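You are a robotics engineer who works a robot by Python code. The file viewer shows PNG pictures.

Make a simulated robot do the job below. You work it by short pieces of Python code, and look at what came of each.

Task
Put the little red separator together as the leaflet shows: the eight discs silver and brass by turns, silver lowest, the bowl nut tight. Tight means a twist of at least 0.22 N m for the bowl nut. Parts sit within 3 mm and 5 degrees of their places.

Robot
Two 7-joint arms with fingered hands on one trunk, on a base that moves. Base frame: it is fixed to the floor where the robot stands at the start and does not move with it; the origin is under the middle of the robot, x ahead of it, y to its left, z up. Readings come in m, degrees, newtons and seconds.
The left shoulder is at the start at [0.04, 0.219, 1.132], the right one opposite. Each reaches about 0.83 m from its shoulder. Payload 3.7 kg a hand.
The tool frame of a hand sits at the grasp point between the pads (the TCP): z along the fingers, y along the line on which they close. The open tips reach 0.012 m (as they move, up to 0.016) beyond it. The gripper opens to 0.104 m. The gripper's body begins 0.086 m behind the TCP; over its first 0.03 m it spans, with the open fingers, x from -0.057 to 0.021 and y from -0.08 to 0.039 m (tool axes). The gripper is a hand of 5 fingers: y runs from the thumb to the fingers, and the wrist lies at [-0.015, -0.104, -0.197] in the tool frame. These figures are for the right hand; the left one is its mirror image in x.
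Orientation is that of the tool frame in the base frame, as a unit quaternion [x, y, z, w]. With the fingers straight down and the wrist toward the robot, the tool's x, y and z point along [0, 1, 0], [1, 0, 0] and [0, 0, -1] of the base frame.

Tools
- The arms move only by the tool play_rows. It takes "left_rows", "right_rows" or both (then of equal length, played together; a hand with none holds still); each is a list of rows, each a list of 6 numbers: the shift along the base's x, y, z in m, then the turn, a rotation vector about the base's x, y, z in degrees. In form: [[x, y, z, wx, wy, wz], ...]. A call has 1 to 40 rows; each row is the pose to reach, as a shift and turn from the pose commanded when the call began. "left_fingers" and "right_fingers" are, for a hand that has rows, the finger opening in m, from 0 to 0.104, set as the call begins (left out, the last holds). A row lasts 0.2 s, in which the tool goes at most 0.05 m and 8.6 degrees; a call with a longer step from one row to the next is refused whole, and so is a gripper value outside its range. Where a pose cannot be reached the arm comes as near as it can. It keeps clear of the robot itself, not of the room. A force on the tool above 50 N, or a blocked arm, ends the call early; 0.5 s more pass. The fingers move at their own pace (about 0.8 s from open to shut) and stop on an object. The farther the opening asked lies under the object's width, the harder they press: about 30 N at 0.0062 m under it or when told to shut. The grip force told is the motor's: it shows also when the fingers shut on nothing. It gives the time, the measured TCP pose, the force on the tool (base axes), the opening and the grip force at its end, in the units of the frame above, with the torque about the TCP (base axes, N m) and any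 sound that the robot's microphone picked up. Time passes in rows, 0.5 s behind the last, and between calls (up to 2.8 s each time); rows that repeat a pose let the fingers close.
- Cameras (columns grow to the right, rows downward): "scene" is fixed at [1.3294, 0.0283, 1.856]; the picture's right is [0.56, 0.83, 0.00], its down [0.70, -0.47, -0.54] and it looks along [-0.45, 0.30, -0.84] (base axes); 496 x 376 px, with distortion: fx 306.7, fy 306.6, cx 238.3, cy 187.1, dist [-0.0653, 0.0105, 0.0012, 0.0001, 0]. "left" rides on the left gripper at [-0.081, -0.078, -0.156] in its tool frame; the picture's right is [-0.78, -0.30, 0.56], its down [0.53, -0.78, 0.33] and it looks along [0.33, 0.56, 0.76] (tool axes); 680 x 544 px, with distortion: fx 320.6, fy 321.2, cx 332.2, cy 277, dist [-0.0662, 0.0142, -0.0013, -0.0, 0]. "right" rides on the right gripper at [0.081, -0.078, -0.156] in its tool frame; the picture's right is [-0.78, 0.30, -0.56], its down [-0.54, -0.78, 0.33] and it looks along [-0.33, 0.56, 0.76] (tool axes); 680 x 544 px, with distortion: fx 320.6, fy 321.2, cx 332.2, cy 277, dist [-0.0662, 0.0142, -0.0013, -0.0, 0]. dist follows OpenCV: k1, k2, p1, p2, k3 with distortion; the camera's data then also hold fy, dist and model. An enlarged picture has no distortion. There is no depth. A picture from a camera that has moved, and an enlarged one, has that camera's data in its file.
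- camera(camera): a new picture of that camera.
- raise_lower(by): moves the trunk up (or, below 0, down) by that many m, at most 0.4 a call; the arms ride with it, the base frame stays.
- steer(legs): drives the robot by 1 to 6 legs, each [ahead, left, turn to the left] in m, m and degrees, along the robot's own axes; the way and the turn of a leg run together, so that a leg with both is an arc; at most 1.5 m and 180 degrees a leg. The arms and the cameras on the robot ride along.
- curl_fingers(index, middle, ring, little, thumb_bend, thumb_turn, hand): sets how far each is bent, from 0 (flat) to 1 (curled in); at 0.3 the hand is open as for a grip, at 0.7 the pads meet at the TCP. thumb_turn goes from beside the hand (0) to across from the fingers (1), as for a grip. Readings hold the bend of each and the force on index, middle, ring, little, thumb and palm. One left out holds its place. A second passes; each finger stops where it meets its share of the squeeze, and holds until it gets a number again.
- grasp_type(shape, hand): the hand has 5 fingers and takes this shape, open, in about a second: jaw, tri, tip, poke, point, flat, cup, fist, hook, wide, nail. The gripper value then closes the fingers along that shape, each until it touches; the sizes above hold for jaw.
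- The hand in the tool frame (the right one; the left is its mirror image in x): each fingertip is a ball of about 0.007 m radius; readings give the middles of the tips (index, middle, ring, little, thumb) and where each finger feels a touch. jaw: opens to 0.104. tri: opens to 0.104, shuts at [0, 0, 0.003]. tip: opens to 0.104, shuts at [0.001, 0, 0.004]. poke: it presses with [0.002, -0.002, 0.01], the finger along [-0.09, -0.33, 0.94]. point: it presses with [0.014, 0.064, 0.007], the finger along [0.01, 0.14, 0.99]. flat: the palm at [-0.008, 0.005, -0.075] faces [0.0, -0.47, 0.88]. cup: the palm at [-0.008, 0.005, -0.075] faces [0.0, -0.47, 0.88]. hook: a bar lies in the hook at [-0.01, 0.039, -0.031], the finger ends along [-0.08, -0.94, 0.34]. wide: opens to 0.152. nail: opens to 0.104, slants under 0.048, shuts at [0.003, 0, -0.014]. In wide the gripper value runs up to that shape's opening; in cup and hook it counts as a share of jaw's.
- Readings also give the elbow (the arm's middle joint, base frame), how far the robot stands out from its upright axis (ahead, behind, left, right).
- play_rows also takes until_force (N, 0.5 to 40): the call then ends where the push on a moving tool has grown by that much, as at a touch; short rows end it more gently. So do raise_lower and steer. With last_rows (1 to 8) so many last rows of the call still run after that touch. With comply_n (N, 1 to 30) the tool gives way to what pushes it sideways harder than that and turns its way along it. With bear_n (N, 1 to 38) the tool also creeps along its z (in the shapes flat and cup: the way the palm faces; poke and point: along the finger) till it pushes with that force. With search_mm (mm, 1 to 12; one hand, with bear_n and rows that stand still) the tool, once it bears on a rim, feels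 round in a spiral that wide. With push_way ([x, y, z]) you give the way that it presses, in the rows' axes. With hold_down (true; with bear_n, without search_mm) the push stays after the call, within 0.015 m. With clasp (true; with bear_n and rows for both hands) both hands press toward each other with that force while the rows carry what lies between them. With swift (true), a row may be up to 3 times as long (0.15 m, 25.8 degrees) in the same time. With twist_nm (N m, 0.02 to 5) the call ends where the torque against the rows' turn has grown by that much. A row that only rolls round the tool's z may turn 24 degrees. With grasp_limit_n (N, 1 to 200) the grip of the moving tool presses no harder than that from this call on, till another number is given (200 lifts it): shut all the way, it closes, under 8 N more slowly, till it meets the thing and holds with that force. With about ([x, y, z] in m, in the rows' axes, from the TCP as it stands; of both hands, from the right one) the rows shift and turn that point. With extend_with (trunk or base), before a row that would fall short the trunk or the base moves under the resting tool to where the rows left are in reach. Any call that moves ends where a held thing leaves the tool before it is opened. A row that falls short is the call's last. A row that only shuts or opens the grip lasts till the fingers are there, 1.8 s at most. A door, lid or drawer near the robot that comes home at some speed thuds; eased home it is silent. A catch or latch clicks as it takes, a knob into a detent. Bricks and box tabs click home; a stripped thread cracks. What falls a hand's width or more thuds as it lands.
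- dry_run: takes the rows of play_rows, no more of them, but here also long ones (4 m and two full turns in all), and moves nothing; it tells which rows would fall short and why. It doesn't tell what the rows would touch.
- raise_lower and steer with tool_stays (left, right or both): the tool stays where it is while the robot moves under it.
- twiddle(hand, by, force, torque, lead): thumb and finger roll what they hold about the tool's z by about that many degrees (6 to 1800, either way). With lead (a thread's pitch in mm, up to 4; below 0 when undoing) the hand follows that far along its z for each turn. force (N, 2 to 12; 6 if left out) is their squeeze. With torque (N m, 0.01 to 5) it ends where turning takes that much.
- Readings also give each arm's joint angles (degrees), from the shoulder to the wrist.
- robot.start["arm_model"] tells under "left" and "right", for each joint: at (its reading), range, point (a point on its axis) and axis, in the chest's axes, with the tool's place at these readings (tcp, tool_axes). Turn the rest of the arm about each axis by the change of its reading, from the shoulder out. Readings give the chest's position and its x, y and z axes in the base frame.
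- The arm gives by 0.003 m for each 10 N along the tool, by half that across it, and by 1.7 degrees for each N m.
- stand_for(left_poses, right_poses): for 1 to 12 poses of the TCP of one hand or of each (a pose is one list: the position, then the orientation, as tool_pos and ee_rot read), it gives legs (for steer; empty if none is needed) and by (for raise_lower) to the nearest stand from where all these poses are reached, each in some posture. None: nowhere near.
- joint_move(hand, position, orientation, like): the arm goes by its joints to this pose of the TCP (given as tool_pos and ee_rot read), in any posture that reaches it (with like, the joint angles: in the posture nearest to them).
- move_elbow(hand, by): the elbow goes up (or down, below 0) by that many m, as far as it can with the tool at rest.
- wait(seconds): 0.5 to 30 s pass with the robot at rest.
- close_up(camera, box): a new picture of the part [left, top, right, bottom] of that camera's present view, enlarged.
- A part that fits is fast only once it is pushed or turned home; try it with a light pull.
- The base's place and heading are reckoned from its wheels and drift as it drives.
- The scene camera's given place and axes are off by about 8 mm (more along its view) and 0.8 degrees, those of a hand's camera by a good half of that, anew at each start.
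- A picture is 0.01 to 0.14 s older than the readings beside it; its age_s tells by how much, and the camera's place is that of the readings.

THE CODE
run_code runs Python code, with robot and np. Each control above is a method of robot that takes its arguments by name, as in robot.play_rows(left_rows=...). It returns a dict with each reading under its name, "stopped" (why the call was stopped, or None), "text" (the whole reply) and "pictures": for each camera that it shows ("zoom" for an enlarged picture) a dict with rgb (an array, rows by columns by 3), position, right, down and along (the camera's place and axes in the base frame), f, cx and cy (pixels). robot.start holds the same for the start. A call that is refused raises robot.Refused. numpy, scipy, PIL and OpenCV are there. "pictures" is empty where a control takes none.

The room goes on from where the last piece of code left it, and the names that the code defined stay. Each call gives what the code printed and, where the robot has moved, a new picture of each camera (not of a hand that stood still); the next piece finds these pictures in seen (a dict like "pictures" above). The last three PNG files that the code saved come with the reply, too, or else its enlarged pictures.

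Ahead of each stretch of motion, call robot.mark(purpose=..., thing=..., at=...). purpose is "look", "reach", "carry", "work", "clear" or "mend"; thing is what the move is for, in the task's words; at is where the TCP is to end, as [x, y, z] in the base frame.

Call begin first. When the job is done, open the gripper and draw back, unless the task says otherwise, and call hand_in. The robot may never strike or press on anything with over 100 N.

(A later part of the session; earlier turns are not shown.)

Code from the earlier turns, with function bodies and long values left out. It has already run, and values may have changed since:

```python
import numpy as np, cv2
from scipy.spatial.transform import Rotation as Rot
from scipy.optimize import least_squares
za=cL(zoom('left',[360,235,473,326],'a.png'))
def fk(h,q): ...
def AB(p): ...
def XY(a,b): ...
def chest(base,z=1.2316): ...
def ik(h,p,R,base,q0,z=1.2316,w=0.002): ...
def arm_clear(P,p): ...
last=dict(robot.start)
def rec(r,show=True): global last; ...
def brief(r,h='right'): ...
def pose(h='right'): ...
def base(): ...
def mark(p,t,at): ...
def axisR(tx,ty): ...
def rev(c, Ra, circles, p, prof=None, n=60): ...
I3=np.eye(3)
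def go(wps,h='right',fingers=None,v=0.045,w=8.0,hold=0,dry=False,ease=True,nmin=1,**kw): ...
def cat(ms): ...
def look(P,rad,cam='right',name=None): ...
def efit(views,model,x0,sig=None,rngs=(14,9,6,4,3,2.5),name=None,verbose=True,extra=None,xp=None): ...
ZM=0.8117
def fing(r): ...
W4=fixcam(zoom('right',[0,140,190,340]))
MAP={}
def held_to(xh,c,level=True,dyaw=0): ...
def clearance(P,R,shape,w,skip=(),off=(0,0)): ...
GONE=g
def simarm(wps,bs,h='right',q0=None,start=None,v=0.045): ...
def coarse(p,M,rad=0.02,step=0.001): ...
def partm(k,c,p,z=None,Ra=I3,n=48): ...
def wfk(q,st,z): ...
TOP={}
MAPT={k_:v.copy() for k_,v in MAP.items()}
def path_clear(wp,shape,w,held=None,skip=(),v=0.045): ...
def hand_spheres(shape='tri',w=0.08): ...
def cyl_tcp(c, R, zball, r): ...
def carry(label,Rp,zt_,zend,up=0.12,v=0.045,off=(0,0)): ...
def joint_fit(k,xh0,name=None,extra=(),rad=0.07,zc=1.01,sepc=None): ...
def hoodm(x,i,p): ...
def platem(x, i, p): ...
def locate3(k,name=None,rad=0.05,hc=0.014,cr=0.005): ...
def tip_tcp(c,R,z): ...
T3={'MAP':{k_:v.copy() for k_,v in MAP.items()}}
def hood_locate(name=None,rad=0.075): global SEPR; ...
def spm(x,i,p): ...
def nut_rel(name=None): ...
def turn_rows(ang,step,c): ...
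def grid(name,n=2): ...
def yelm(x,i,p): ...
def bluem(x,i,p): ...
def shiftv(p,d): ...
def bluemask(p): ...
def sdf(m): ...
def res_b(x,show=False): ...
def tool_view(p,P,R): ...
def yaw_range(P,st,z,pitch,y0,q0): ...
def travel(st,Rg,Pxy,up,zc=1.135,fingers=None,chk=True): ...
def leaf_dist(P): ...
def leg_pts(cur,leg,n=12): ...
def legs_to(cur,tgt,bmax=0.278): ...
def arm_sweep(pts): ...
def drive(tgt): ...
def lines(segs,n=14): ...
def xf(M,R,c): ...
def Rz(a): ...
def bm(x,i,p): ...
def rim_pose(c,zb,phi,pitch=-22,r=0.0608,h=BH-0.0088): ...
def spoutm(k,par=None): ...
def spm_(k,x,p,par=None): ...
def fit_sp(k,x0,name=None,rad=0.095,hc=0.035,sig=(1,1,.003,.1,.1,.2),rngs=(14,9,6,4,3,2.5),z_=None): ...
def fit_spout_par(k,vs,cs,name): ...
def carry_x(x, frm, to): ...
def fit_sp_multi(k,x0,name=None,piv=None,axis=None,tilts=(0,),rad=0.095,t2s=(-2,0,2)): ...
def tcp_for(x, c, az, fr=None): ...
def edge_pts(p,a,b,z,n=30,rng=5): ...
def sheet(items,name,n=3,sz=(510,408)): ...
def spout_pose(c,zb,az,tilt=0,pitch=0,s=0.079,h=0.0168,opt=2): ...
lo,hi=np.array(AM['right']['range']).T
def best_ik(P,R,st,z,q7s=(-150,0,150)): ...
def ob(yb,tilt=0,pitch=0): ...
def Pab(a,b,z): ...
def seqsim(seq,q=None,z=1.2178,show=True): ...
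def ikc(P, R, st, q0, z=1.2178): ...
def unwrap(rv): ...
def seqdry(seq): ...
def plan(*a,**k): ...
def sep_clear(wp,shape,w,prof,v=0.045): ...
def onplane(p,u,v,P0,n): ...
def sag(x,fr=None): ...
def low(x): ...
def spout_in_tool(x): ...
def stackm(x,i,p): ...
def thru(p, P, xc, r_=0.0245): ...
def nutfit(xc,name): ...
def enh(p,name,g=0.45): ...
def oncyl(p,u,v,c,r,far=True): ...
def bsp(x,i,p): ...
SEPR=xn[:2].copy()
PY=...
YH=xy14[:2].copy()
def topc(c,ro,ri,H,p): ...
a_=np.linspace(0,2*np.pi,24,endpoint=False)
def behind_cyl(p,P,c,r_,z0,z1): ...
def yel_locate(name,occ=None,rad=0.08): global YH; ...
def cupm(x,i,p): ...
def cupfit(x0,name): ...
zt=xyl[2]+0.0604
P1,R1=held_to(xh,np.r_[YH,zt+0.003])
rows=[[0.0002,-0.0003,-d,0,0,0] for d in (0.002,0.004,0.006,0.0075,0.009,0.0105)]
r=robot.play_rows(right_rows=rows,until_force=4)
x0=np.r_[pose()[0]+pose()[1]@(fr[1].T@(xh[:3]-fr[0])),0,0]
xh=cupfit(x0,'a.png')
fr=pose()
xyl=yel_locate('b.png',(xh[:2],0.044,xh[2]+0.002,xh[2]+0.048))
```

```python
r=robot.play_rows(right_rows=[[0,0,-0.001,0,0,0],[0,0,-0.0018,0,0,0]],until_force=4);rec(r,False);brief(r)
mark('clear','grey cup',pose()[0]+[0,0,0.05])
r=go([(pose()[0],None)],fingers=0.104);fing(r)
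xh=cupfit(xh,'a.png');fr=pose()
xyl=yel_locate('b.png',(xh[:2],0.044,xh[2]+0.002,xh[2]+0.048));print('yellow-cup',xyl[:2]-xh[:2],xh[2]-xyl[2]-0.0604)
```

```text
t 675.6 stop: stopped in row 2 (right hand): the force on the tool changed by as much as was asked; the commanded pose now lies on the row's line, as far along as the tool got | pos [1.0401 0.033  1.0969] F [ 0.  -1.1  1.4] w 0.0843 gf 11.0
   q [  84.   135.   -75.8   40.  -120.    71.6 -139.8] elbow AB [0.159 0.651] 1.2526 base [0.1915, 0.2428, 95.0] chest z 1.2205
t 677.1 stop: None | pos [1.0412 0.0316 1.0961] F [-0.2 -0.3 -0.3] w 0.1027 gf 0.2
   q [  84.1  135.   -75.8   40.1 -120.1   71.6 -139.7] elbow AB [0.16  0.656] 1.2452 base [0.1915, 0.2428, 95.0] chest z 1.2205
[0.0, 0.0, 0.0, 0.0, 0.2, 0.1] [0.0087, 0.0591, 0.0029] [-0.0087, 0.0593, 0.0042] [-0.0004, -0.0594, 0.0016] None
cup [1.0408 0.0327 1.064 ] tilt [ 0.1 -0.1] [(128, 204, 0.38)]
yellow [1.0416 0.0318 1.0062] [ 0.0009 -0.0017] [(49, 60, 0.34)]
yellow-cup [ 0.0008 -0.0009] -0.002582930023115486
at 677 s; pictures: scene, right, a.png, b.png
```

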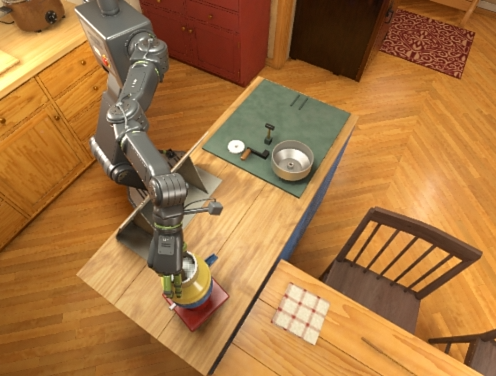

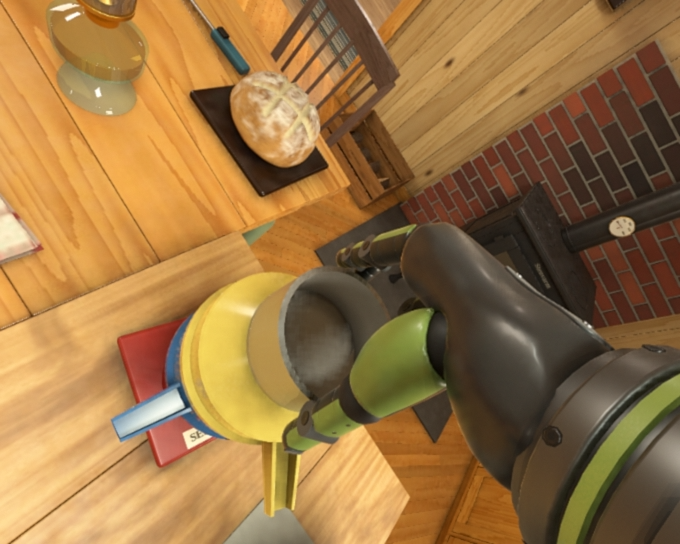

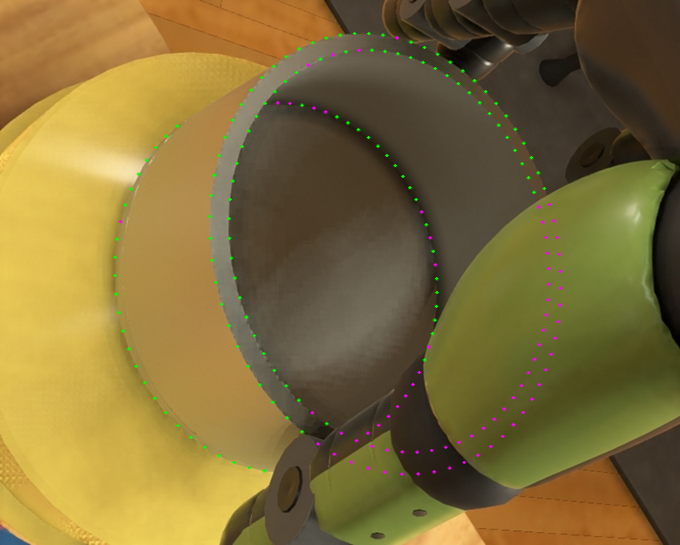

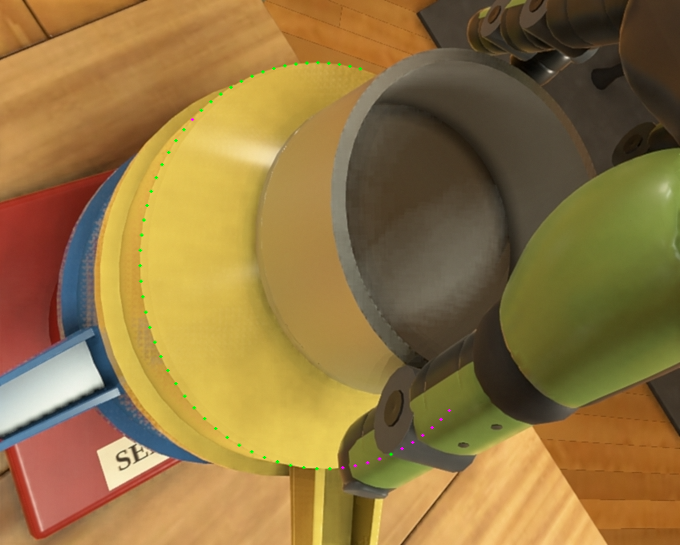

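```python
CUPX=xh.copy()
views=[TOP['float'],T3['float']];Ms=[MAPT['float'],T3['MAP']['float']]
sheet([('TOP',TOP['float']),('T3',T3['float']),('za',za),('W4',W4),('TOPcr',TOP['crank']),('T3cr',T3['crank'])],'a.png',3,(560,448))
b0=base()
for yb in (-60,-30,0,30,60):
  for pt in (0,10):
    R=ob(yb,0,pt);P=np.r_[MAP['float'],ZM+0.0235]
    q,e,J=ik('right',P,R,b0,np.array([30,85,-55,115,-140,60,-100.]),z=1.2205,w=0.004)
    print(yb,pt,clearance(P,R,'tri',0.04,skip=('float',)),q.round(),round(e,2),round(arm_clear(J,P),3),AB(J[3]).round(2),J[3][2].round(2),AB(J[5]).round(2))
```

```text
-60 0 (np.float64(0.075), 'tap') [  21.   82.  -59.  124. -121.  102.   -2.] 0.01 0.076 [-0.05  0.8 ] 1.17 [-0.28  0.7 ]
-60 10 (np.float64(0.0715), 'tap') [  27.   74.  -64.  119. -123.  115.   -0.] 0.01 0.062 [-0.07  0.8 ] 1.13 [-0.31  0.68]
-30 0 (np.float64(0.0931), 'leaflet') [  18.   86.  -64.  133. -141.   95.  -20.] 0.01 0.078 [-0.03  0.8 ] 1.19 [-0.24  0.66]
-30 10 (np.float64(0.0941), 'leaflet') [  14.   77.  -60.  131. -148.  112.  -20.] 0.01 0.053 [-0.05  0.79] 1.14 [-0.26  0.63]
0 0 (np.float64(0.077), 'leaflet') [  16.   94.  -74.  138. -164.   80.  -35.] 0.01 0.08 [-0.02  0.8 ] 1.23 [-0.19  0.66]
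0 10 (np.float64(0.0786), 'leaflet') [  85.   80. -147.  137. -164.   97.  -26.] 1.33 0.087 [-0.07  0.81] 1.2 [-0.21  0.62]
30 0 (np.float64(0.042), 'leaflet') [ 121.  147. -147.  136. -164.   62. -126.] 0.5 0.071 [0.15 0.6 ] 1.07 [-0.13  0.68]
30 10 (np.float64(0.0334), 'leaflet') [ 117.  147. -145.  135. -164.   53. -125.] 3.11 0.064 [0.16 0.6 ] 1.09 [-0.12  0.69]
60 0 (np.float64(-0.0014), 'leaflet') [  88.  124. -136.  130. -164.   27. -120.] 0.02 0.033 [0.13 0.7 ] 1.21 [-0.1   0.72]
60 10 (np.float64(-0.0182), 'leaflet') [ 102.  140. -144.  129. -164.   21. -137.] 0.02 0.024 [0.17 0.63] 1.16 [-0.08  0.71]
at 677 s; pictures: a.png
```

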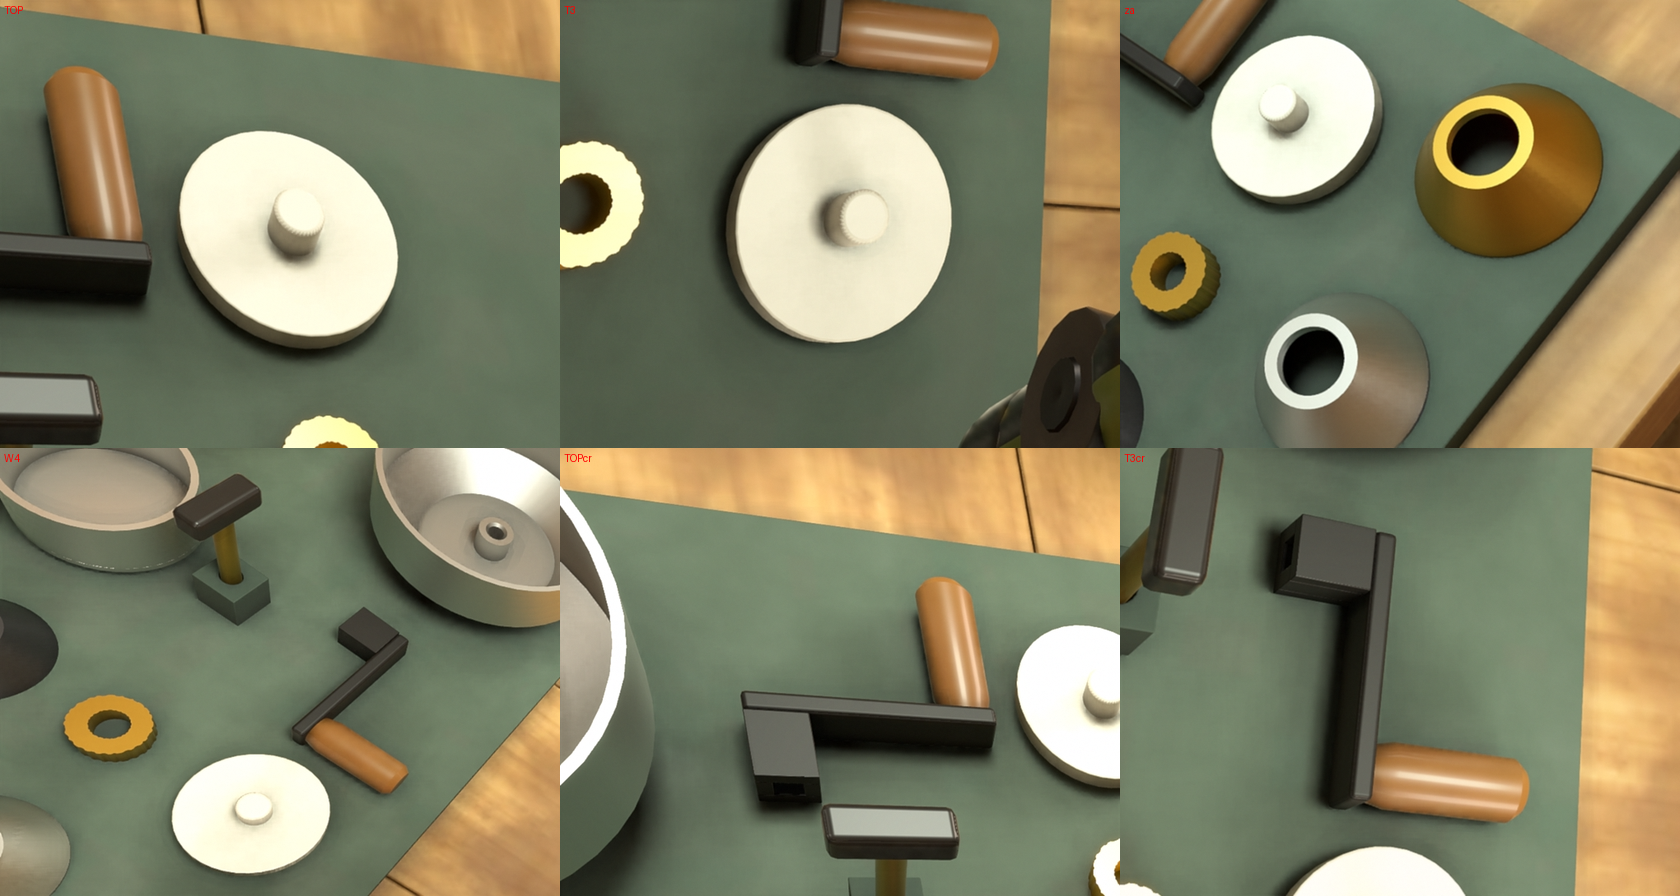

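```python
def elbow_family(P,R,st,q0,z=1.2205,dq=(-40,-25,-10,0,10,25)):
    out=[]
    for d in dq:
        c,Rc=chest(st,z);pl=Rc.T@(np.array(P)-c);Rl=Rc.T@R
        def f(q):
            a,b,J=fk('right',q);return np.r_[(a-pl)*100,Rot.from_matrix(b@Rl.T).as_rotvec()*20,(q[2]-q0[2]-d)*0.02,(q-q0)*0.0005]
        s=least_squares(f,np.clip(q0,lo+1,hi-1),bounds=(lo,hi));P_,R_,J=wfk(s.x,st,z);out.append((s.x.round().astype(int).tolist(),round(float(np.linalg.norm(s.fun[:6])),2),round(float(arm_clear(J,P)),3),AB(J[3]).round(2).tolist(),round(float(J[3][2]),2)))
    return out
for yb in (-45,-80,-110,-140):
    R=ob(yb,0,0);P=np.r_[MAP['float'],ZM+0.0235]
    q,e,J=ik('right',P,R,b0,np.array([30,85,-55,115,-110,90,0.]),z=1.2205,w=0.004)
    print(yb)
    for o in elbow_family(P,R,b0,q,dq=(-50,-25,0,25)): print('   ',o)
```

```text
-45
    ([70, 84, -115, 128, -128, 95, -8], 0.0, 0.095, [-0.06, 0.81], 1.19)
    ([47, 84, -90, 128, -129, 97, -9], 0.0, 0.085, [-0.05, 0.8], 1.19)
    ([23, 84, -65, 128, -131, 99, -11], 0.0, 0.076, [-0.04, 0.8], 1.18)
    ([0, 82, -40, 128, -133, 102, -14], 0.0, 0.063, [-0.03, 0.8], 1.16)
-80
    ([72, 82, -110, 117, -104, 94, 11], 0.0, 0.108, [-0.07, 0.81], 1.19)
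    ([49, 82, -85, 117, -106, 98, 11], 0.0, 0.096, [-0.06, 0.81], 1.18)
    ([26, 81, -60, 117, -108, 101, 10], 0.0, 0.083, [-0.05, 0.8], 1.17)
    ([4, 78, -35, 117, -112, 106, 7], 0.0, 0.063, [-0.04, 0.79], 1.14)
-110
    ([72, 83, -108, 107, -87, 90, 25], 0.0, 0.111, [-0.06, 0.81], 1.2)
    ([49, 84, -83, 107, -89, 93, 25], 0.0, 0.101, [-0.06, 0.81], 1.19)
    ([26, 83, -58, 107, -91, 96, 25], 0.0, 0.091, [-0.05, 0.8], 1.17)
    ([5, 79, -33, 107, -94, 101, 25], 0.0, 0.073, [-0.04, 0.8], 1.15)
-140
    ([72, 87, -109, 101, -72, 82, 38], 0.0, 0.109, [-0.04, 0.8], 1.2)
    ([48, 87, -84, 101, -73, 84, 38], 0.0, 0.105, [-0.04, 0.8], 1.2)
    ([25, 87, -59, 101, -74, 85, 39], 0.0, 0.1, [-0.04, 0.8], 1.19)
    ([2, 85, -34, 101, -76, 87, 39], 0.0, 0.092, [-0.03, 0.8], 1.18)
at 677 s; pictures: none, as the robot has not moved
```

```python
p0,R0_=pose();Rf=ob(-100,0,0);Pf=np.r_[MAP['float'],ZM+0.0235]
wp=[(p0+[0,0,0.045],R0_),(Pab(0.25,0.96,1.15),ob(-66,0,0)),(Pab(0.0,0.95,1.09),ob(-80,0,-5)),(Pab(-0.17,0.87,0.98),ob(-95,0,-4)),(Pf+[0,0,0.05],Rf)]
path_clear(wp,'tri',0.104);q=simarm(wp,base())
PC=PY+[(0.0421,1.0671),(0.0421,1.11)]
print(sep_clear(wp,'tri',0.104,PC)[:10])
go(wp,dry=True)
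rows=np.array(plan(wp));q=np.array(last['right_joint angles'])
for r_ in rows[::2]:
    P=p0+r_[:3];R=Rot.from_rotvec(r_[3:],degrees=True).as_matrix()@R0_;q,e,J=ik('right',P,R,base(),q,z=1.2205);print(q.round(),round(e,2),round(arm_clear(J,P),3))
```

```text
hand (np.float64(0.0466), 'tap') mat 0.0623 held (9, '')
arm axis to leaflet 0.117 at 23 / 24 ik err 0.0 q end [ 58.  87. -86. 116. -90. 101.  21.] elbow [-0.04  0.8 ] 1.2
[0.005, 0.02, 0.026, 0.027, 0.028, 0.042, 0.07, 0.102, 0.135, 0.168]
24 rows: every row is in reach
[  82.  134.  -74.   37. -119.   72. -142.] 0.0 0.205
[  77.  135.  -70.   39. -118.   76. -140.] 0.0 0.219
[  78.  142.  -71.   66. -119.   86. -120.] 0.0 0.216
[  78.  141.  -70.   81. -119.   96. -104.] 0.0 0.213
[  77.  136.  -70.   88. -117.  104.  -90.] 0.0 0.209
[  78.  129.  -70.   94. -114.  111.  -75.] 0.0 0.202
[  78.  123.  -72.   97. -110.  115.  -60.] 0.0 0.189
[  71.  115.  -72.  101. -103.  115.  -41.] 0.0 0.17
[ 68. 106. -73. 103. -98. 115. -23.] 0.0 0.164
[ 66. 100. -77. 106. -93. 112.  -7.] 0.0 0.161
[ 63.  94. -81. 112. -91. 107.   7.] 0.0 0.139
[ 59.  89. -85. 115. -90. 102.  19.] 0.0 0.12
at 677 s; pictures: scene
```

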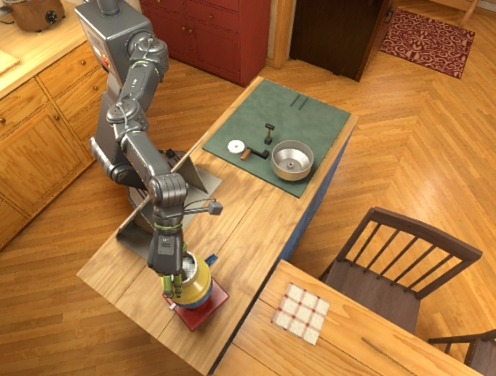

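```python
wp=[(p0+[0,0,0.045],R0_),(Pab(0.25,0.96,1.15),ob(-66,0,-4)),(Pab(0.0,0.95,1.08),ob(-80,0,-14)),(Pab(-0.17,0.87,0.98),ob(-95,0,-8)),(Pf+[0,0,0.05],Rf)]
assert go(wp,dry=True)
mark('reach','white float',Pf)
r=go(wp)
CS1=look(np.r_[YH,1.06],0.1,cam='scene',name='c.png')
old=MAP['float'].copy()
xf_,st=locate3('float','a.png',rad=0.05,hc=0.012,cr=0.012)
```

```text
24 rows: every row is in reach
t 682.9 stop: None | pos [0.6152 0.4881 0.8848] F [-0.2 -0.5  0.4] w 0.1028 gf 0.0
   q [ 41.3  86.9 -67.9 115.6 -90.8 101.7  21. ] elbow AB [-0.039  0.806] 1.2011 base [0.1915, 0.2428, 95.0] chest z 1.2226
float [0.6048 0.4857 0.8103] [-0.013  -0.0015] [(46, 48, 0.39)]
at 683 s; pictures: scene, right, c.png, a.png
```

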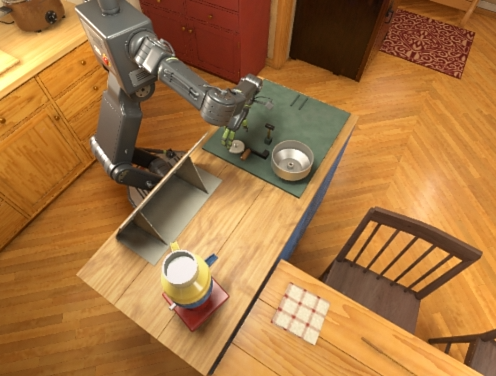

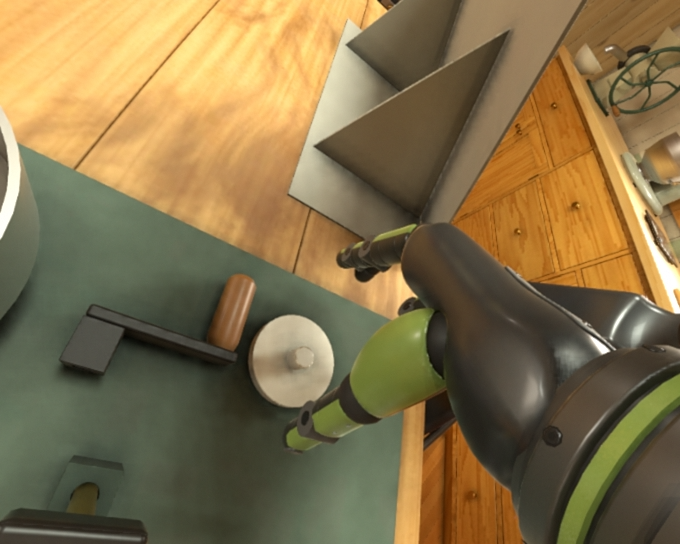

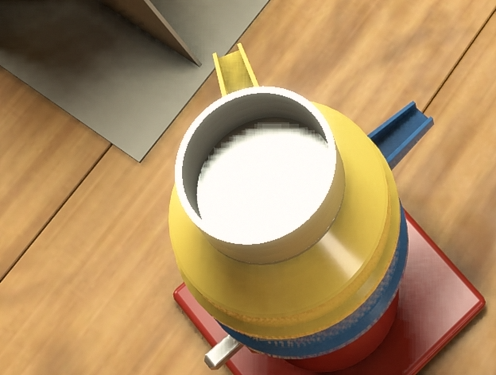

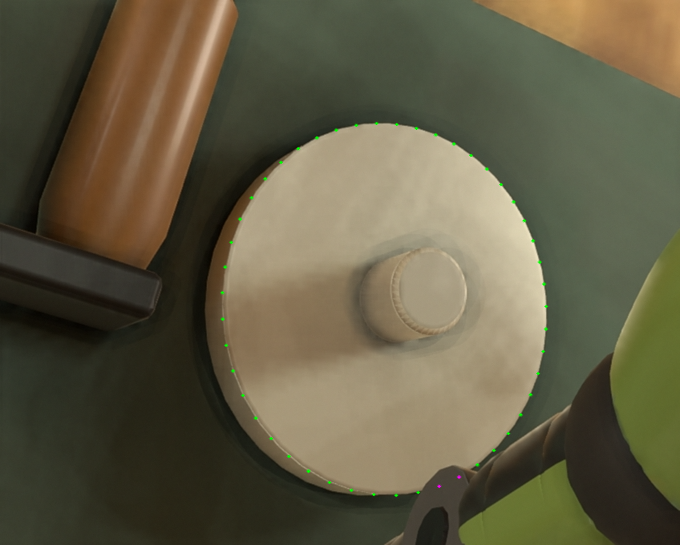

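```python
F1=look(np.r_[MAP['float'],ZM+0.012],0.05)
CR2=look(np.r_[XY(-0.225,0.85),ZM+0.01],0.075,name='b.png');MCR2=dict(MAP)
def flm(c,par,p,Ra=I3):
    r1,h1,r2,h2=par;return rev(c,Ra,[(r1,h1,'all'),(r1,0.0,'near'),(r2,h2,'all'),(r2+0.001,h1,'near')],p,None,n=60)
vs=[F1,TOP['float'],T3['float']];cs=[]
for p in vs:
    c=np.r_[MAP['float'],ZM];c[:2]+=coarse(p,partm('float',c,p),0.02,0.001);x,st=efit([p],lambda x,i,p:partm('float',x,p,x[2]),c,sig=[1,1,.002],rngs=(6,3),verbose=False);cs.append(x)
best=None
for h2 in (0.021,0.023,0.025,0.027):
    x,st=efit(vs,lambda x,i,p:flm(x[4+3*i:7+3*i],x[:4],p),np.r_[0.0353,0.01,0.0072,h2,np.concatenate(cs)],sig=[1,1,1,1]+[1,1,.002]*3,rngs=(8,5,3,2.5),verbose=False)
    if best is None or sum(s[0] for s in st)>best[0]: best=(sum(s[0] for s in st),x)
x,st=efit(vs,lambda x,i,p:flm(x[4+3*i:7+3*i],x[:4],p),best[1],sig=[1,1,1,1]+[1,1,.002]*3,rngs=(2.5,),name='a.png');FLP=x[:4].copy();xfl=x[4:7].copy()
```

```text
fit [0.0354 0.0089 0.0078 0.0228 0.6046 0.4854 0.8109 0.6102 0.4875 0.8082 0.6114 0.4929 0.8094] [(146, 171, 0.45), (128, 175, 0.44), (134, 173, 0.36)]
at 683 s; pictures: b.png
```

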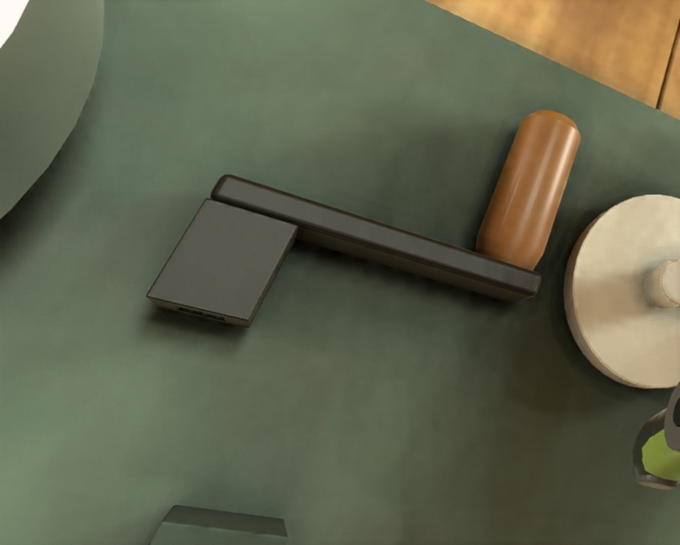

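```python
Rf=ob(-100,0,3);Pf=cyl_tcp(xfl,Rf,xfl[2]+0.0192,0.0082)
wp=[(Pf+[0,0,0.022],Rf),(Pf,Rf)]
simarm(wp,base(),v=0.015);assert go(wp,dry=True,v=0.012)
mark('reach','white float',Pf)
r=go(wp,v=0.012,fingers=0.032,until_force=4);fing(r)
def flfit(x0,name,tilt=True):
    z_=look(np.array(x0[:3])+[0,0,0.012],0.05)
    x,st=efit([z_],lambda x,i,p:flm(x[:3],FLP,p,axisR(x[3],x[4])),x0,sig=[1,1,.003]+[.1 if tilt else .001]*2,rngs=(10,6,4,2.5),name=name,verbose=False)
    print('float',x[:3],'tilt',np.degrees(x[3:5]).round(1),st);return x
xh=flfit(np.r_[xfl,0,0],'a.png',False);p_,R_=pose();print(R_.T@(xh[:3]+[0,0,0.0192]-p_))
```

```text
arm axis to leaflet 0.09 at 4 / 5 ik err 0.0 q end [ 38.  79. -71. 109. -95. 100.  23.] elbow [-0.07  0.8 ] 1.16
7 rows: every row is in reach
t 685.9 stop: stopped in row 7 (right hand): the force on the tool changed by as much as was asked; the commanded pose now lies on the row's line, as far along as the tool got | pos [0.6075 0.4874 0.8371] F [0.1 0.2 1.3] w 0.0322 gf 0.1
   q [ 38.   79.4 -70.4 109.2 -94.2 100.5  22.1] elbow AB [-0.066  0.801] 1.1674 base [0.1915, 0.2428, 95.0] chest z 1.2226
[0.1, 0.0, 0.0, 0.0, 0.4, 0.0] [0.0085, 0.0229, 0.0036] [-0.0084, 0.0225, 0.0043] [0.0004, -0.0242, 0.0023] [None, None, None, None, [0.0035, -0.0274, 0.0125]]
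float [0.6064 0.4851 0.8115] tilt [-0.  0.] [(133, 172, 0.52)]
[-0.0016  0.0016  0.0065]
at 686 s; pictures: scene, right, a.png
```

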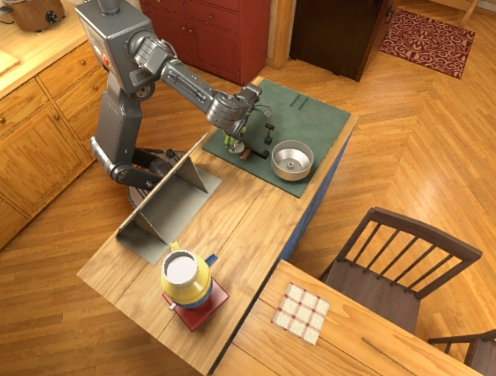

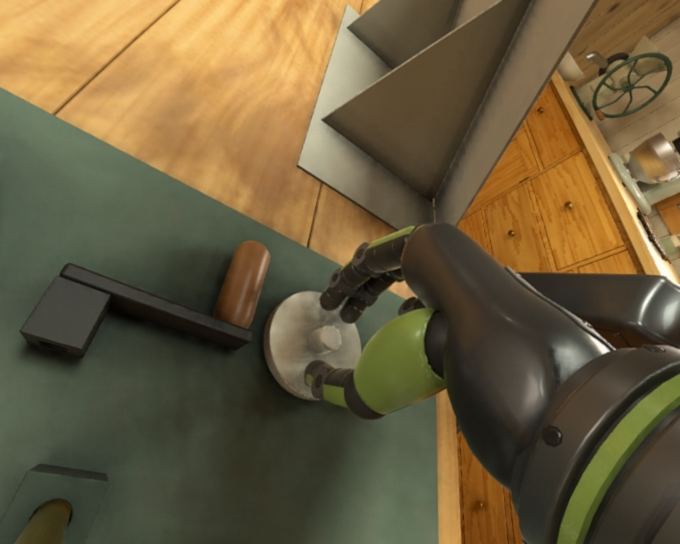

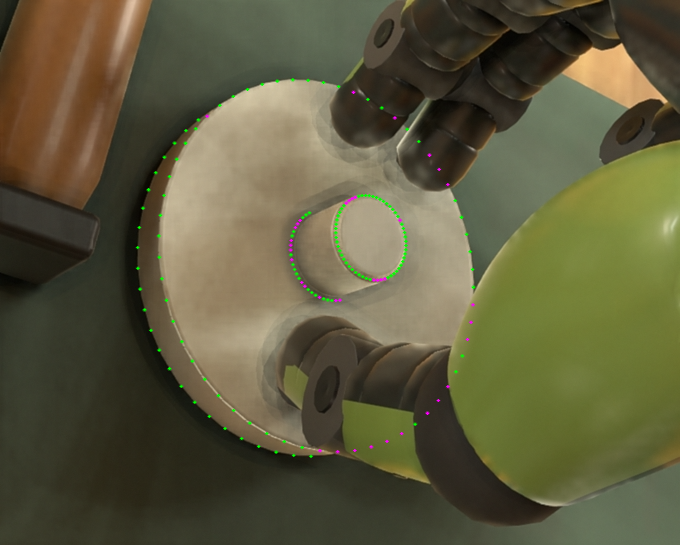

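```python
p_,R_=pose()
r=go([(p_+R_@[-0.0015,0,0]+[0,0,0.0004],None)],fingers=0,grasp_limit_n=10,hold=6);fing(r)
xh=flfit(xh,None);fr=pose();ct=fr[1].T@(xh[:3]-fr[0]);print(ct)
if r['right_finger forces'][4]>5:
    mark('carry','white float',np.r_[YH,1.1])
    r=go([(fr[0]+[0,0,0.03],None)],v=0.015);fing(r)
    xh=flfit(np.r_[pose()[0]+pose()[1]@ct,xh[3:]],'a.png');fr=pose();ct=fr[1].T@(xh[:3]-fr[0]);print(ct)
```

```text
t 687.7 stop: None | pos [0.605  0.4858 0.8377] F [-0.7  0.3  1. ] w 0.0063 gf 7.0
   q [ 38.   79.3 -70.3 109.6 -94.1 100.7  22.6] elbow AB [-0.067  0.803] 1.1678 base [0.1915, 0.2428, 95.0] chest z 1.2226
[5.8, 1.2, 0.0, 0.0, 6.0, 0.0] [0.0086, 0.0116, 0.0037] [-0.0094, 0.0056, 0.0026] [0.0, -0.0117, 0.0026] [[0.0073, 0.0077, 0.0045], [-0.0034, 0.0028, 0.0034], None, None, [0.0021, -0.0071, 0.0029]]
float [0.6079 0.4862 0.8149] tilt [ 3.6 -1.7] [(73, 172, 0.58)]
[ 0.003  -0.001   0.0228]
t 688.8 stop: None | pos [0.6064 0.486  0.8688] F [-0.3 -0.2 -0.4] w 0.0061 gf 6.9
   q [ 40.   82.  -68.3 112.9 -91.3 103.9  23.3] elbow AB [-0.059  0.806] 1.178 base [0.1915, 0.2428, 95.0] chest z 1.2226
[5.9, 1.3, 0.0, 0.0, 6.1, 0.0] [0.0086, 0.0116, 0.0037] [-0.0094, 0.0056, 0.0026] [0.0, -0.0127, 0.0034] [[0.0073, 0.007, 0.004], [-0.0039, 0.0018, 0.0036], None, None, [0.0026, -0.0068, 0.0027]]
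float [0.608  0.483  0.8423] tilt [1.  0.5] [(109, 172, 0.52)]
[0.001  0.0018 0.0266]
at 689 s; pictures: scene, right, a.png
```

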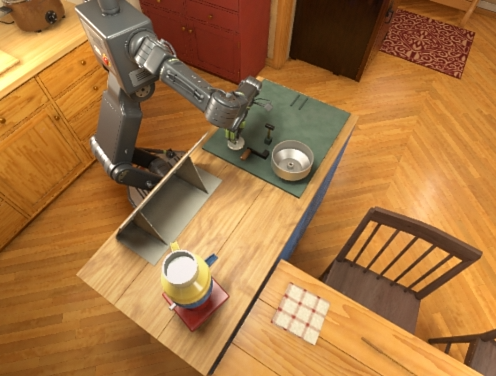

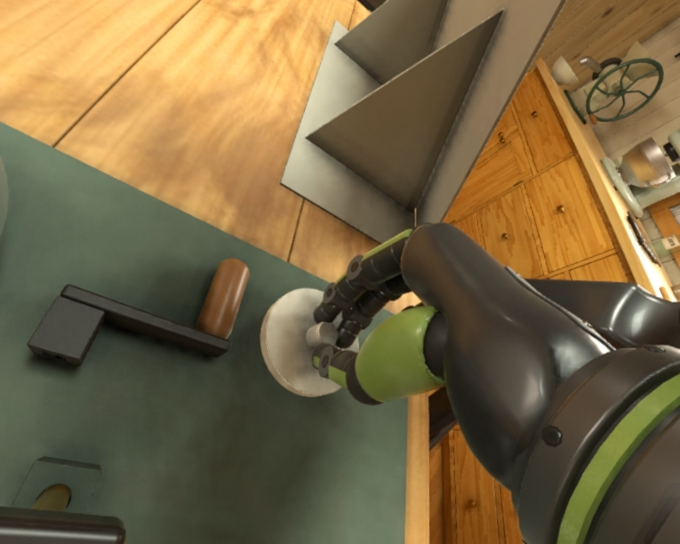

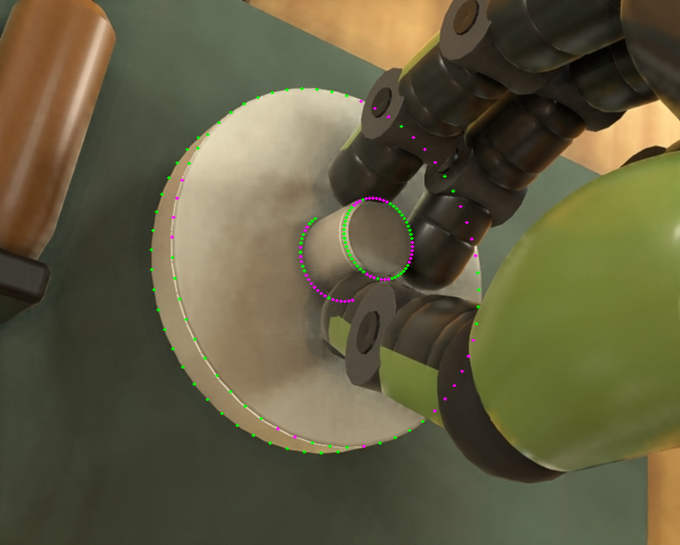

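```python
Rq=ob(-68,0,3);Pq=np.r_[CUPX[:2],CUPX[2]+0.046+0.012]-Rq@ct
wp=[(fr[0]+[0,0,0.06],Rf),(Pab(-0.15,0.885,1.0),ob(-95,0,-8)),(Pab(0.02,0.95,1.10),ob(-82,0,-14)),(Pab(0.26,0.964,1.165),ob(-70,0,-2)),(Pq,Rq)]
HT=(np.vstack([np.c_[0.0354*np.cos(a_),0.0354*np.sin(a_),0*a_+h_] for h_ in(0,0.009)])+xh[:3]-fr[0])@fr[1]
path_clear(wp,'tri',0.01,held=HT,skip=('float',));simarm(wp,base());assert go(wp,dry=True)
mark('carry','white float',Pq-[0,0,0.045])
r=go(wp);fing(r);GONE.add('float')
xh=flfit(np.r_[pose()[0]+pose()[1]@ct,0,0],'a.png');fr=pose();ct=fr[1].T@(xh[:3]-fr[0]);print(ct)
def cup_locate(name,occ=None,rad=0.06):
    global CUPX
    z_=look(CUPX[:3]+[0,0,0.03],rad)
    def m_(x,i,p):
        P,T,m=cupm(np.r_[x,0,0],i,p)
        if occ: m=m&~behind_cyl(p,P,*occ)
        return P,T,m
    x0=CUPX[:3].copy();x0[:2]+=coarse(z_,m_(x0,0,z_),0.005,0.0005)
    x,st=efit([z_],m_,x0,sig=[1,1,.0008],rngs=(6,4,2.5),name=name,verbose=False,xp=np.r_[x0[:2],1.064]);print('cup',x,x[:2]-CUPX[:2],st);CUPX=np.r_[x,0,0];return x
xc=cup_locate('b.png',(xh[:2],0.037,xh[2]-.001,xh[2]+0.011));print('cup-float',xc[:2]-xh[:2])
```

```text
hand (np.float64(0.0694), 'leaflet') mat 0.0613 held (0.046, 'mat')
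arm axis to leaflet 0.111 at 0 / 22 ik err 0.0 q end [  69.  138.  -83.   42. -104.   69. -130.] elbow [0.15 0.65] 1.3
22 rows: every row is in reach
t 694.3 stop: None | pos [1.0362 0.0337 1.1486] F [ 0.5  1.1 -0.8] w 0.0061 gf 7.0
   q [  67.9  138.1  -84.6   43.5 -102.2   68.5 -128.8] elbow AB [0.152 0.644] 1.3072 base [0.1915, 0.2428, 95.0] chest z 1.223
[6.9, 0.7, 0.0, 0.0, 6.7, 0.0] [0.0101, 0.011, 0.004] [-0.0097, 0.0026, 0.0032] [0.0, -0.0127, 0.0034] [[0.0073, 0.0072, 0.0041], [-0.0027, 0.0026, 0.0031], None, None, [0.0014, -0.0082, 0.0029]]
float [1.0395 0.0331 1.122 ] tilt [0.2 0.9] [(97, 172, 0.52)]
[0.0019 0.0013 0.0267]
cup [1.0406 0.033  1.0642] [-0.0001  0.0003] [(103, 105, 0.34)]
cup-float [ 0.0012 -0.0001]
at 694 s; pictures: scene, right, a.png, b.png
```

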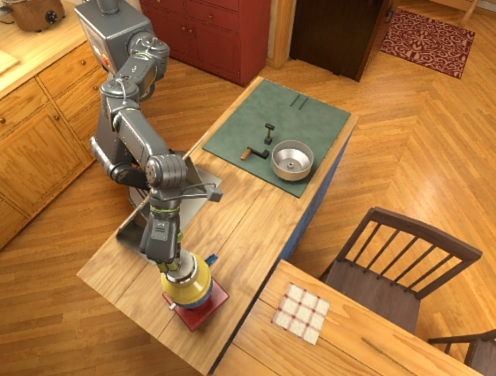

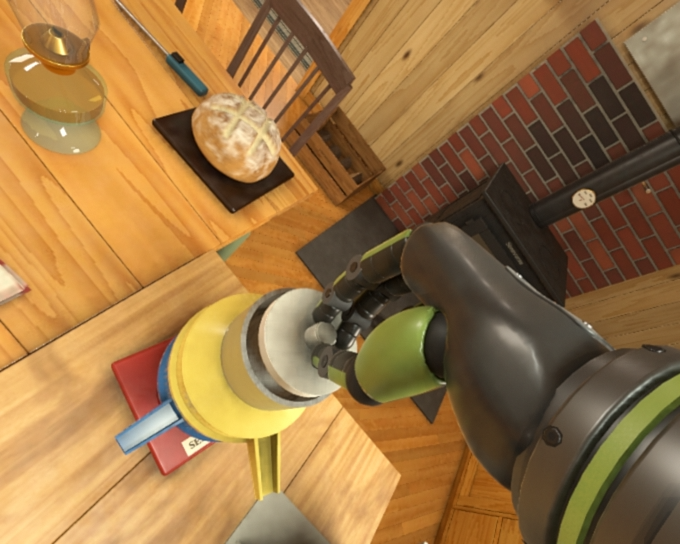

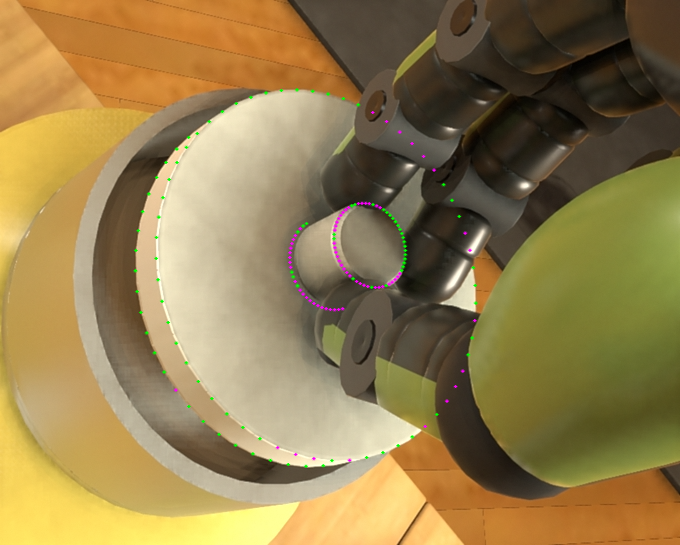

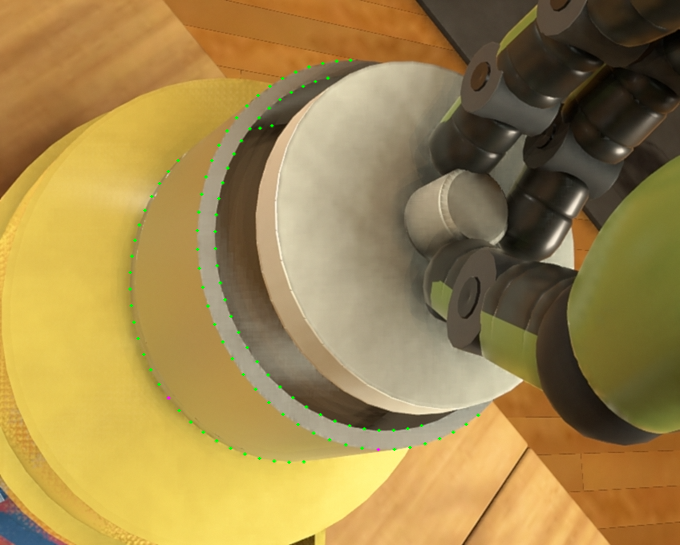

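```python
zf_=CUPX[2]+0.0082
def cup_in_clear(P,R,w):
    S=hand_spheres('tri',w);W=S[:,:3]@R.T+P;r_=np.hypot(*(W[:,:2]-CUPX[:2]).T);dz=np.maximum(W[:,2]-(CUPX[2]+0.046),0);dr=np.maximum(0.0385-r_,0)
    return round(float((np.hypot(dr,dz)-S[:,3]).min()),4)
for g in (0.001,0.003,0.005,0.007):
    P1,R1=held_to(xh,np.r_[CUPX[:2],zf_+g]);print(g,cup_in_clear(P1,R1,0.008),cup_in_clear(P1,R1,0.014))
P1,R1=held_to(xh,np.r_[CUPX[:2],zf_+0.004]);P0=P1.copy();P0[2]=fr[0][2]-0.008
r=go([(P0,R1),(P1,R1)],v=0.008,until_force=2.5);fing(r)
xh=flfit(np.r_[pose()[0]+pose()[1]@ct,0,0],'a.png');fr=pose()
xc=cup_locate('b.png',(xh[:2],0.037,xh[2]-.001,xh[2]+0.011));print('cup-float',xc[:2]-xh[:2],xh[2]-xc[2]-0.0082)
```

```text
0.001 0.0023 0.0007
0.003 0.0037 0.0023
0.005 0.0052 0.0039
0.007 0.0064 0.005
t 696.8 stop: None | pos [1.0372 0.0341 1.1035] F [ 1.   0.3 -0.1] w 0.0061 gf 6.3
   q [  74.   139.3  -89.4   48.9 -107.3   65.1 -123.2] elbow AB [0.166 0.638] 1.288 base [0.1915, 0.2428, 95.0] chest z 1.2235
[7.0, 0.4, 0.0, 0.0, 6.8, 0.1] [0.0101, 0.011, 0.004] [-0.0097, 0.0026, 0.0032] [0.0013, -0.013, 0.0027] [[0.0076, 0.0065, 0.0041], [-0.0031, 0.0012, 0.0032], None, None, [0.0026, -0.0083, 0.0028]]
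float [1.0413 0.0298 1.0728] tilt [-1.2 -1.3] [(71, 172, 0.63)]
cup [1.0406 0.0334 1.0653] [-0.      0.0004] [(116, 171, 0.37)]
cup-float [-0.0007  0.0036] -0.0006908545309811821
at 697 s; pictures: scene, right, a.png, b.png
```

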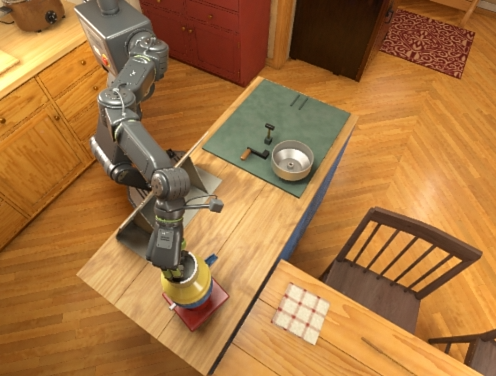

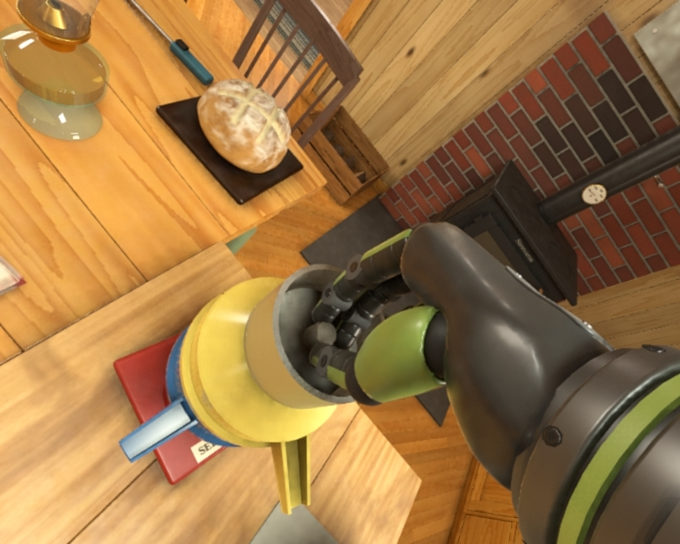

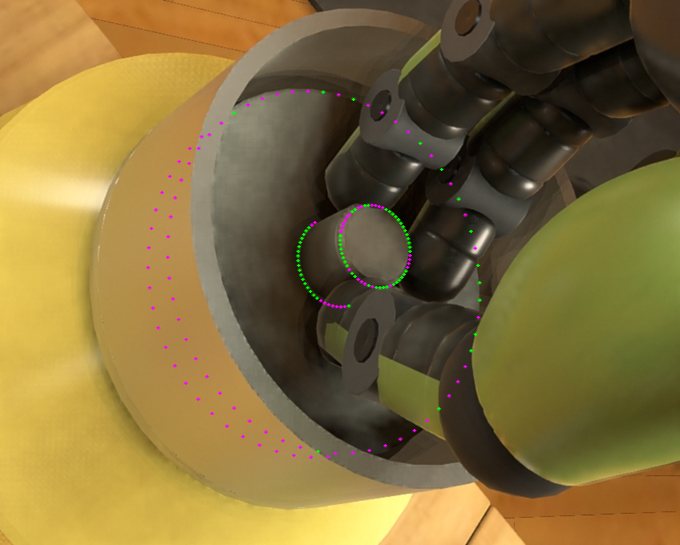

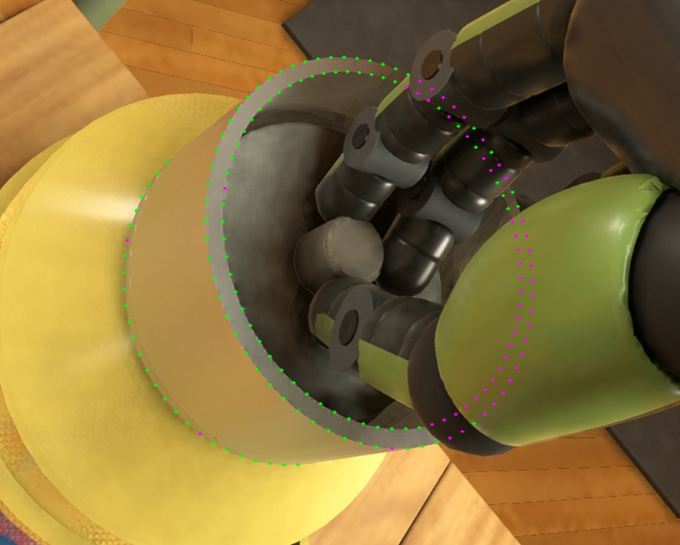

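```python
print(pose()[0]+pose()[1]@ct-CUPX[:3])
r=robot.play_rows(right_rows=[[0,0,-0.0013,0,0,0],[0,0,-0.0026,0,0,0]],until_force=2);rec(r,False);brief(r);fing(r)
mark('clear','white float',pose()[0]+[0,0,0.05])
r=go([(pose()[0],None)],fingers=0.016);fing(r)
p0,R0_=pose();r=go([(p0+[0,0,0.055],None)],v=0.02);fing(r)
xc=cup_locate('b.png',(CUPX[:2],0.037,1.07,1.085))
def flin(name):
    z_=look(CUPX[:3]+[0,0,0.025],0.05)
    def m_(x,i,p):
        P,T,m=flm(x[:3],FLP,p,axisR(x[3],x[4]));o=np.array(p['position']);q=P+(o-P)*((CUPX[2]+0.046-P[:,2])/(o[2]-P[:,2]))[:,None]
        return P,T,m&(np.hypot(*(q[:,:2]-CUPX[:2]).T)<0.0375)&((P[:,2]-x[2])>0.005)
    x0=np.r_[CUPX[:2],CUPX[2]+0.0082,0,0];x0[:2]+=coarse(z_,m_(x0,0,z_),0.004,0.0005)
    x,st=efit([z_],m_,x0,sig=[1,1,.0005,.005,.005],rngs=(5,3,2.5),name=name,verbose=False);print('float-cup',x[:3]-CUPX[:3],np.degrees(x[3:]),st);return x
xfi=flin('a.png')
```

```text
[0.0001 0.0001 0.0116]
t 697.6 stop: None | pos [1.038  0.0347 1.1004] F [ 0.3 -0.6  0.9] w 0.0065 gf 7.1
   q [  74.3  139.4  -89.8   49.2 -107.4   64.9 -122.8] elbow AB [0.164 0.636] 1.2857 base [0.1915, 0.2428, 95.0] chest z 1.2235
[7.0, 0.4, 0.1, 0.0, 7.0, 0.1] [0.0093, 0.0111, 0.0039] [-0.0087, 0.0038, 0.0033] [0.0013, -0.013, 0.0027] [[0.0077, 0.0064, 0.0043], [-0.0027, 0.0008, 0.0035], None, None, [0.0029, -0.0076, 0.0024]]
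t 698.9 stop: None | pos [1.0357 0.035  1.1003] F [-0.4  0.6 -0.7] w 0.0157 gf 0.1
   q [  74.2  139.3  -89.8   49.2 -107.4   65.  -122.8] elbow AB [0.164 0.634] 1.2841 base [0.1915, 0.2428, 95.0] chest z 1.2235
[0.1, 1.0, 0.1, 0.0, 0.0, 0.0] [0.0082, 0.0153, 0.0039] [-0.0096, 0.0137, 0.0042] [0.0008, -0.0166, 0.0032] [None, [-0.0107, 0.0386, -0.0093], None, None, None]
t 700.1 stop: None | pos [1.0373 0.0335 1.1555] F [-0.1 -0.1  0.1] w 0.0163 gf 0.1
   q [  67.8  138.4  -83.5   43.9 -103.    68.5 -128.5] elbow AB [0.152 0.643] 1.3081 base [0.1915, 0.2428, 95.0] chest z 1.2235
[0.0, 0.0, 0.0, 0.0, 0.0, 0.0] [0.0082, 0.0153, 0.0039] [-0.0081, 0.0153, 0.004] [0.0008, -0.0166, 0.0032] None
cup [1.0414 0.0318 1.0648] [ 0.0008 -0.0016] [(140, 173, 0.3)]
float-cup [-0.0007  0.0012  0.0089] [-0.6586 -0.1261] [(78, 121, 0.52)]
at 700 s; pictures: scene, right, b.png, a.png
```

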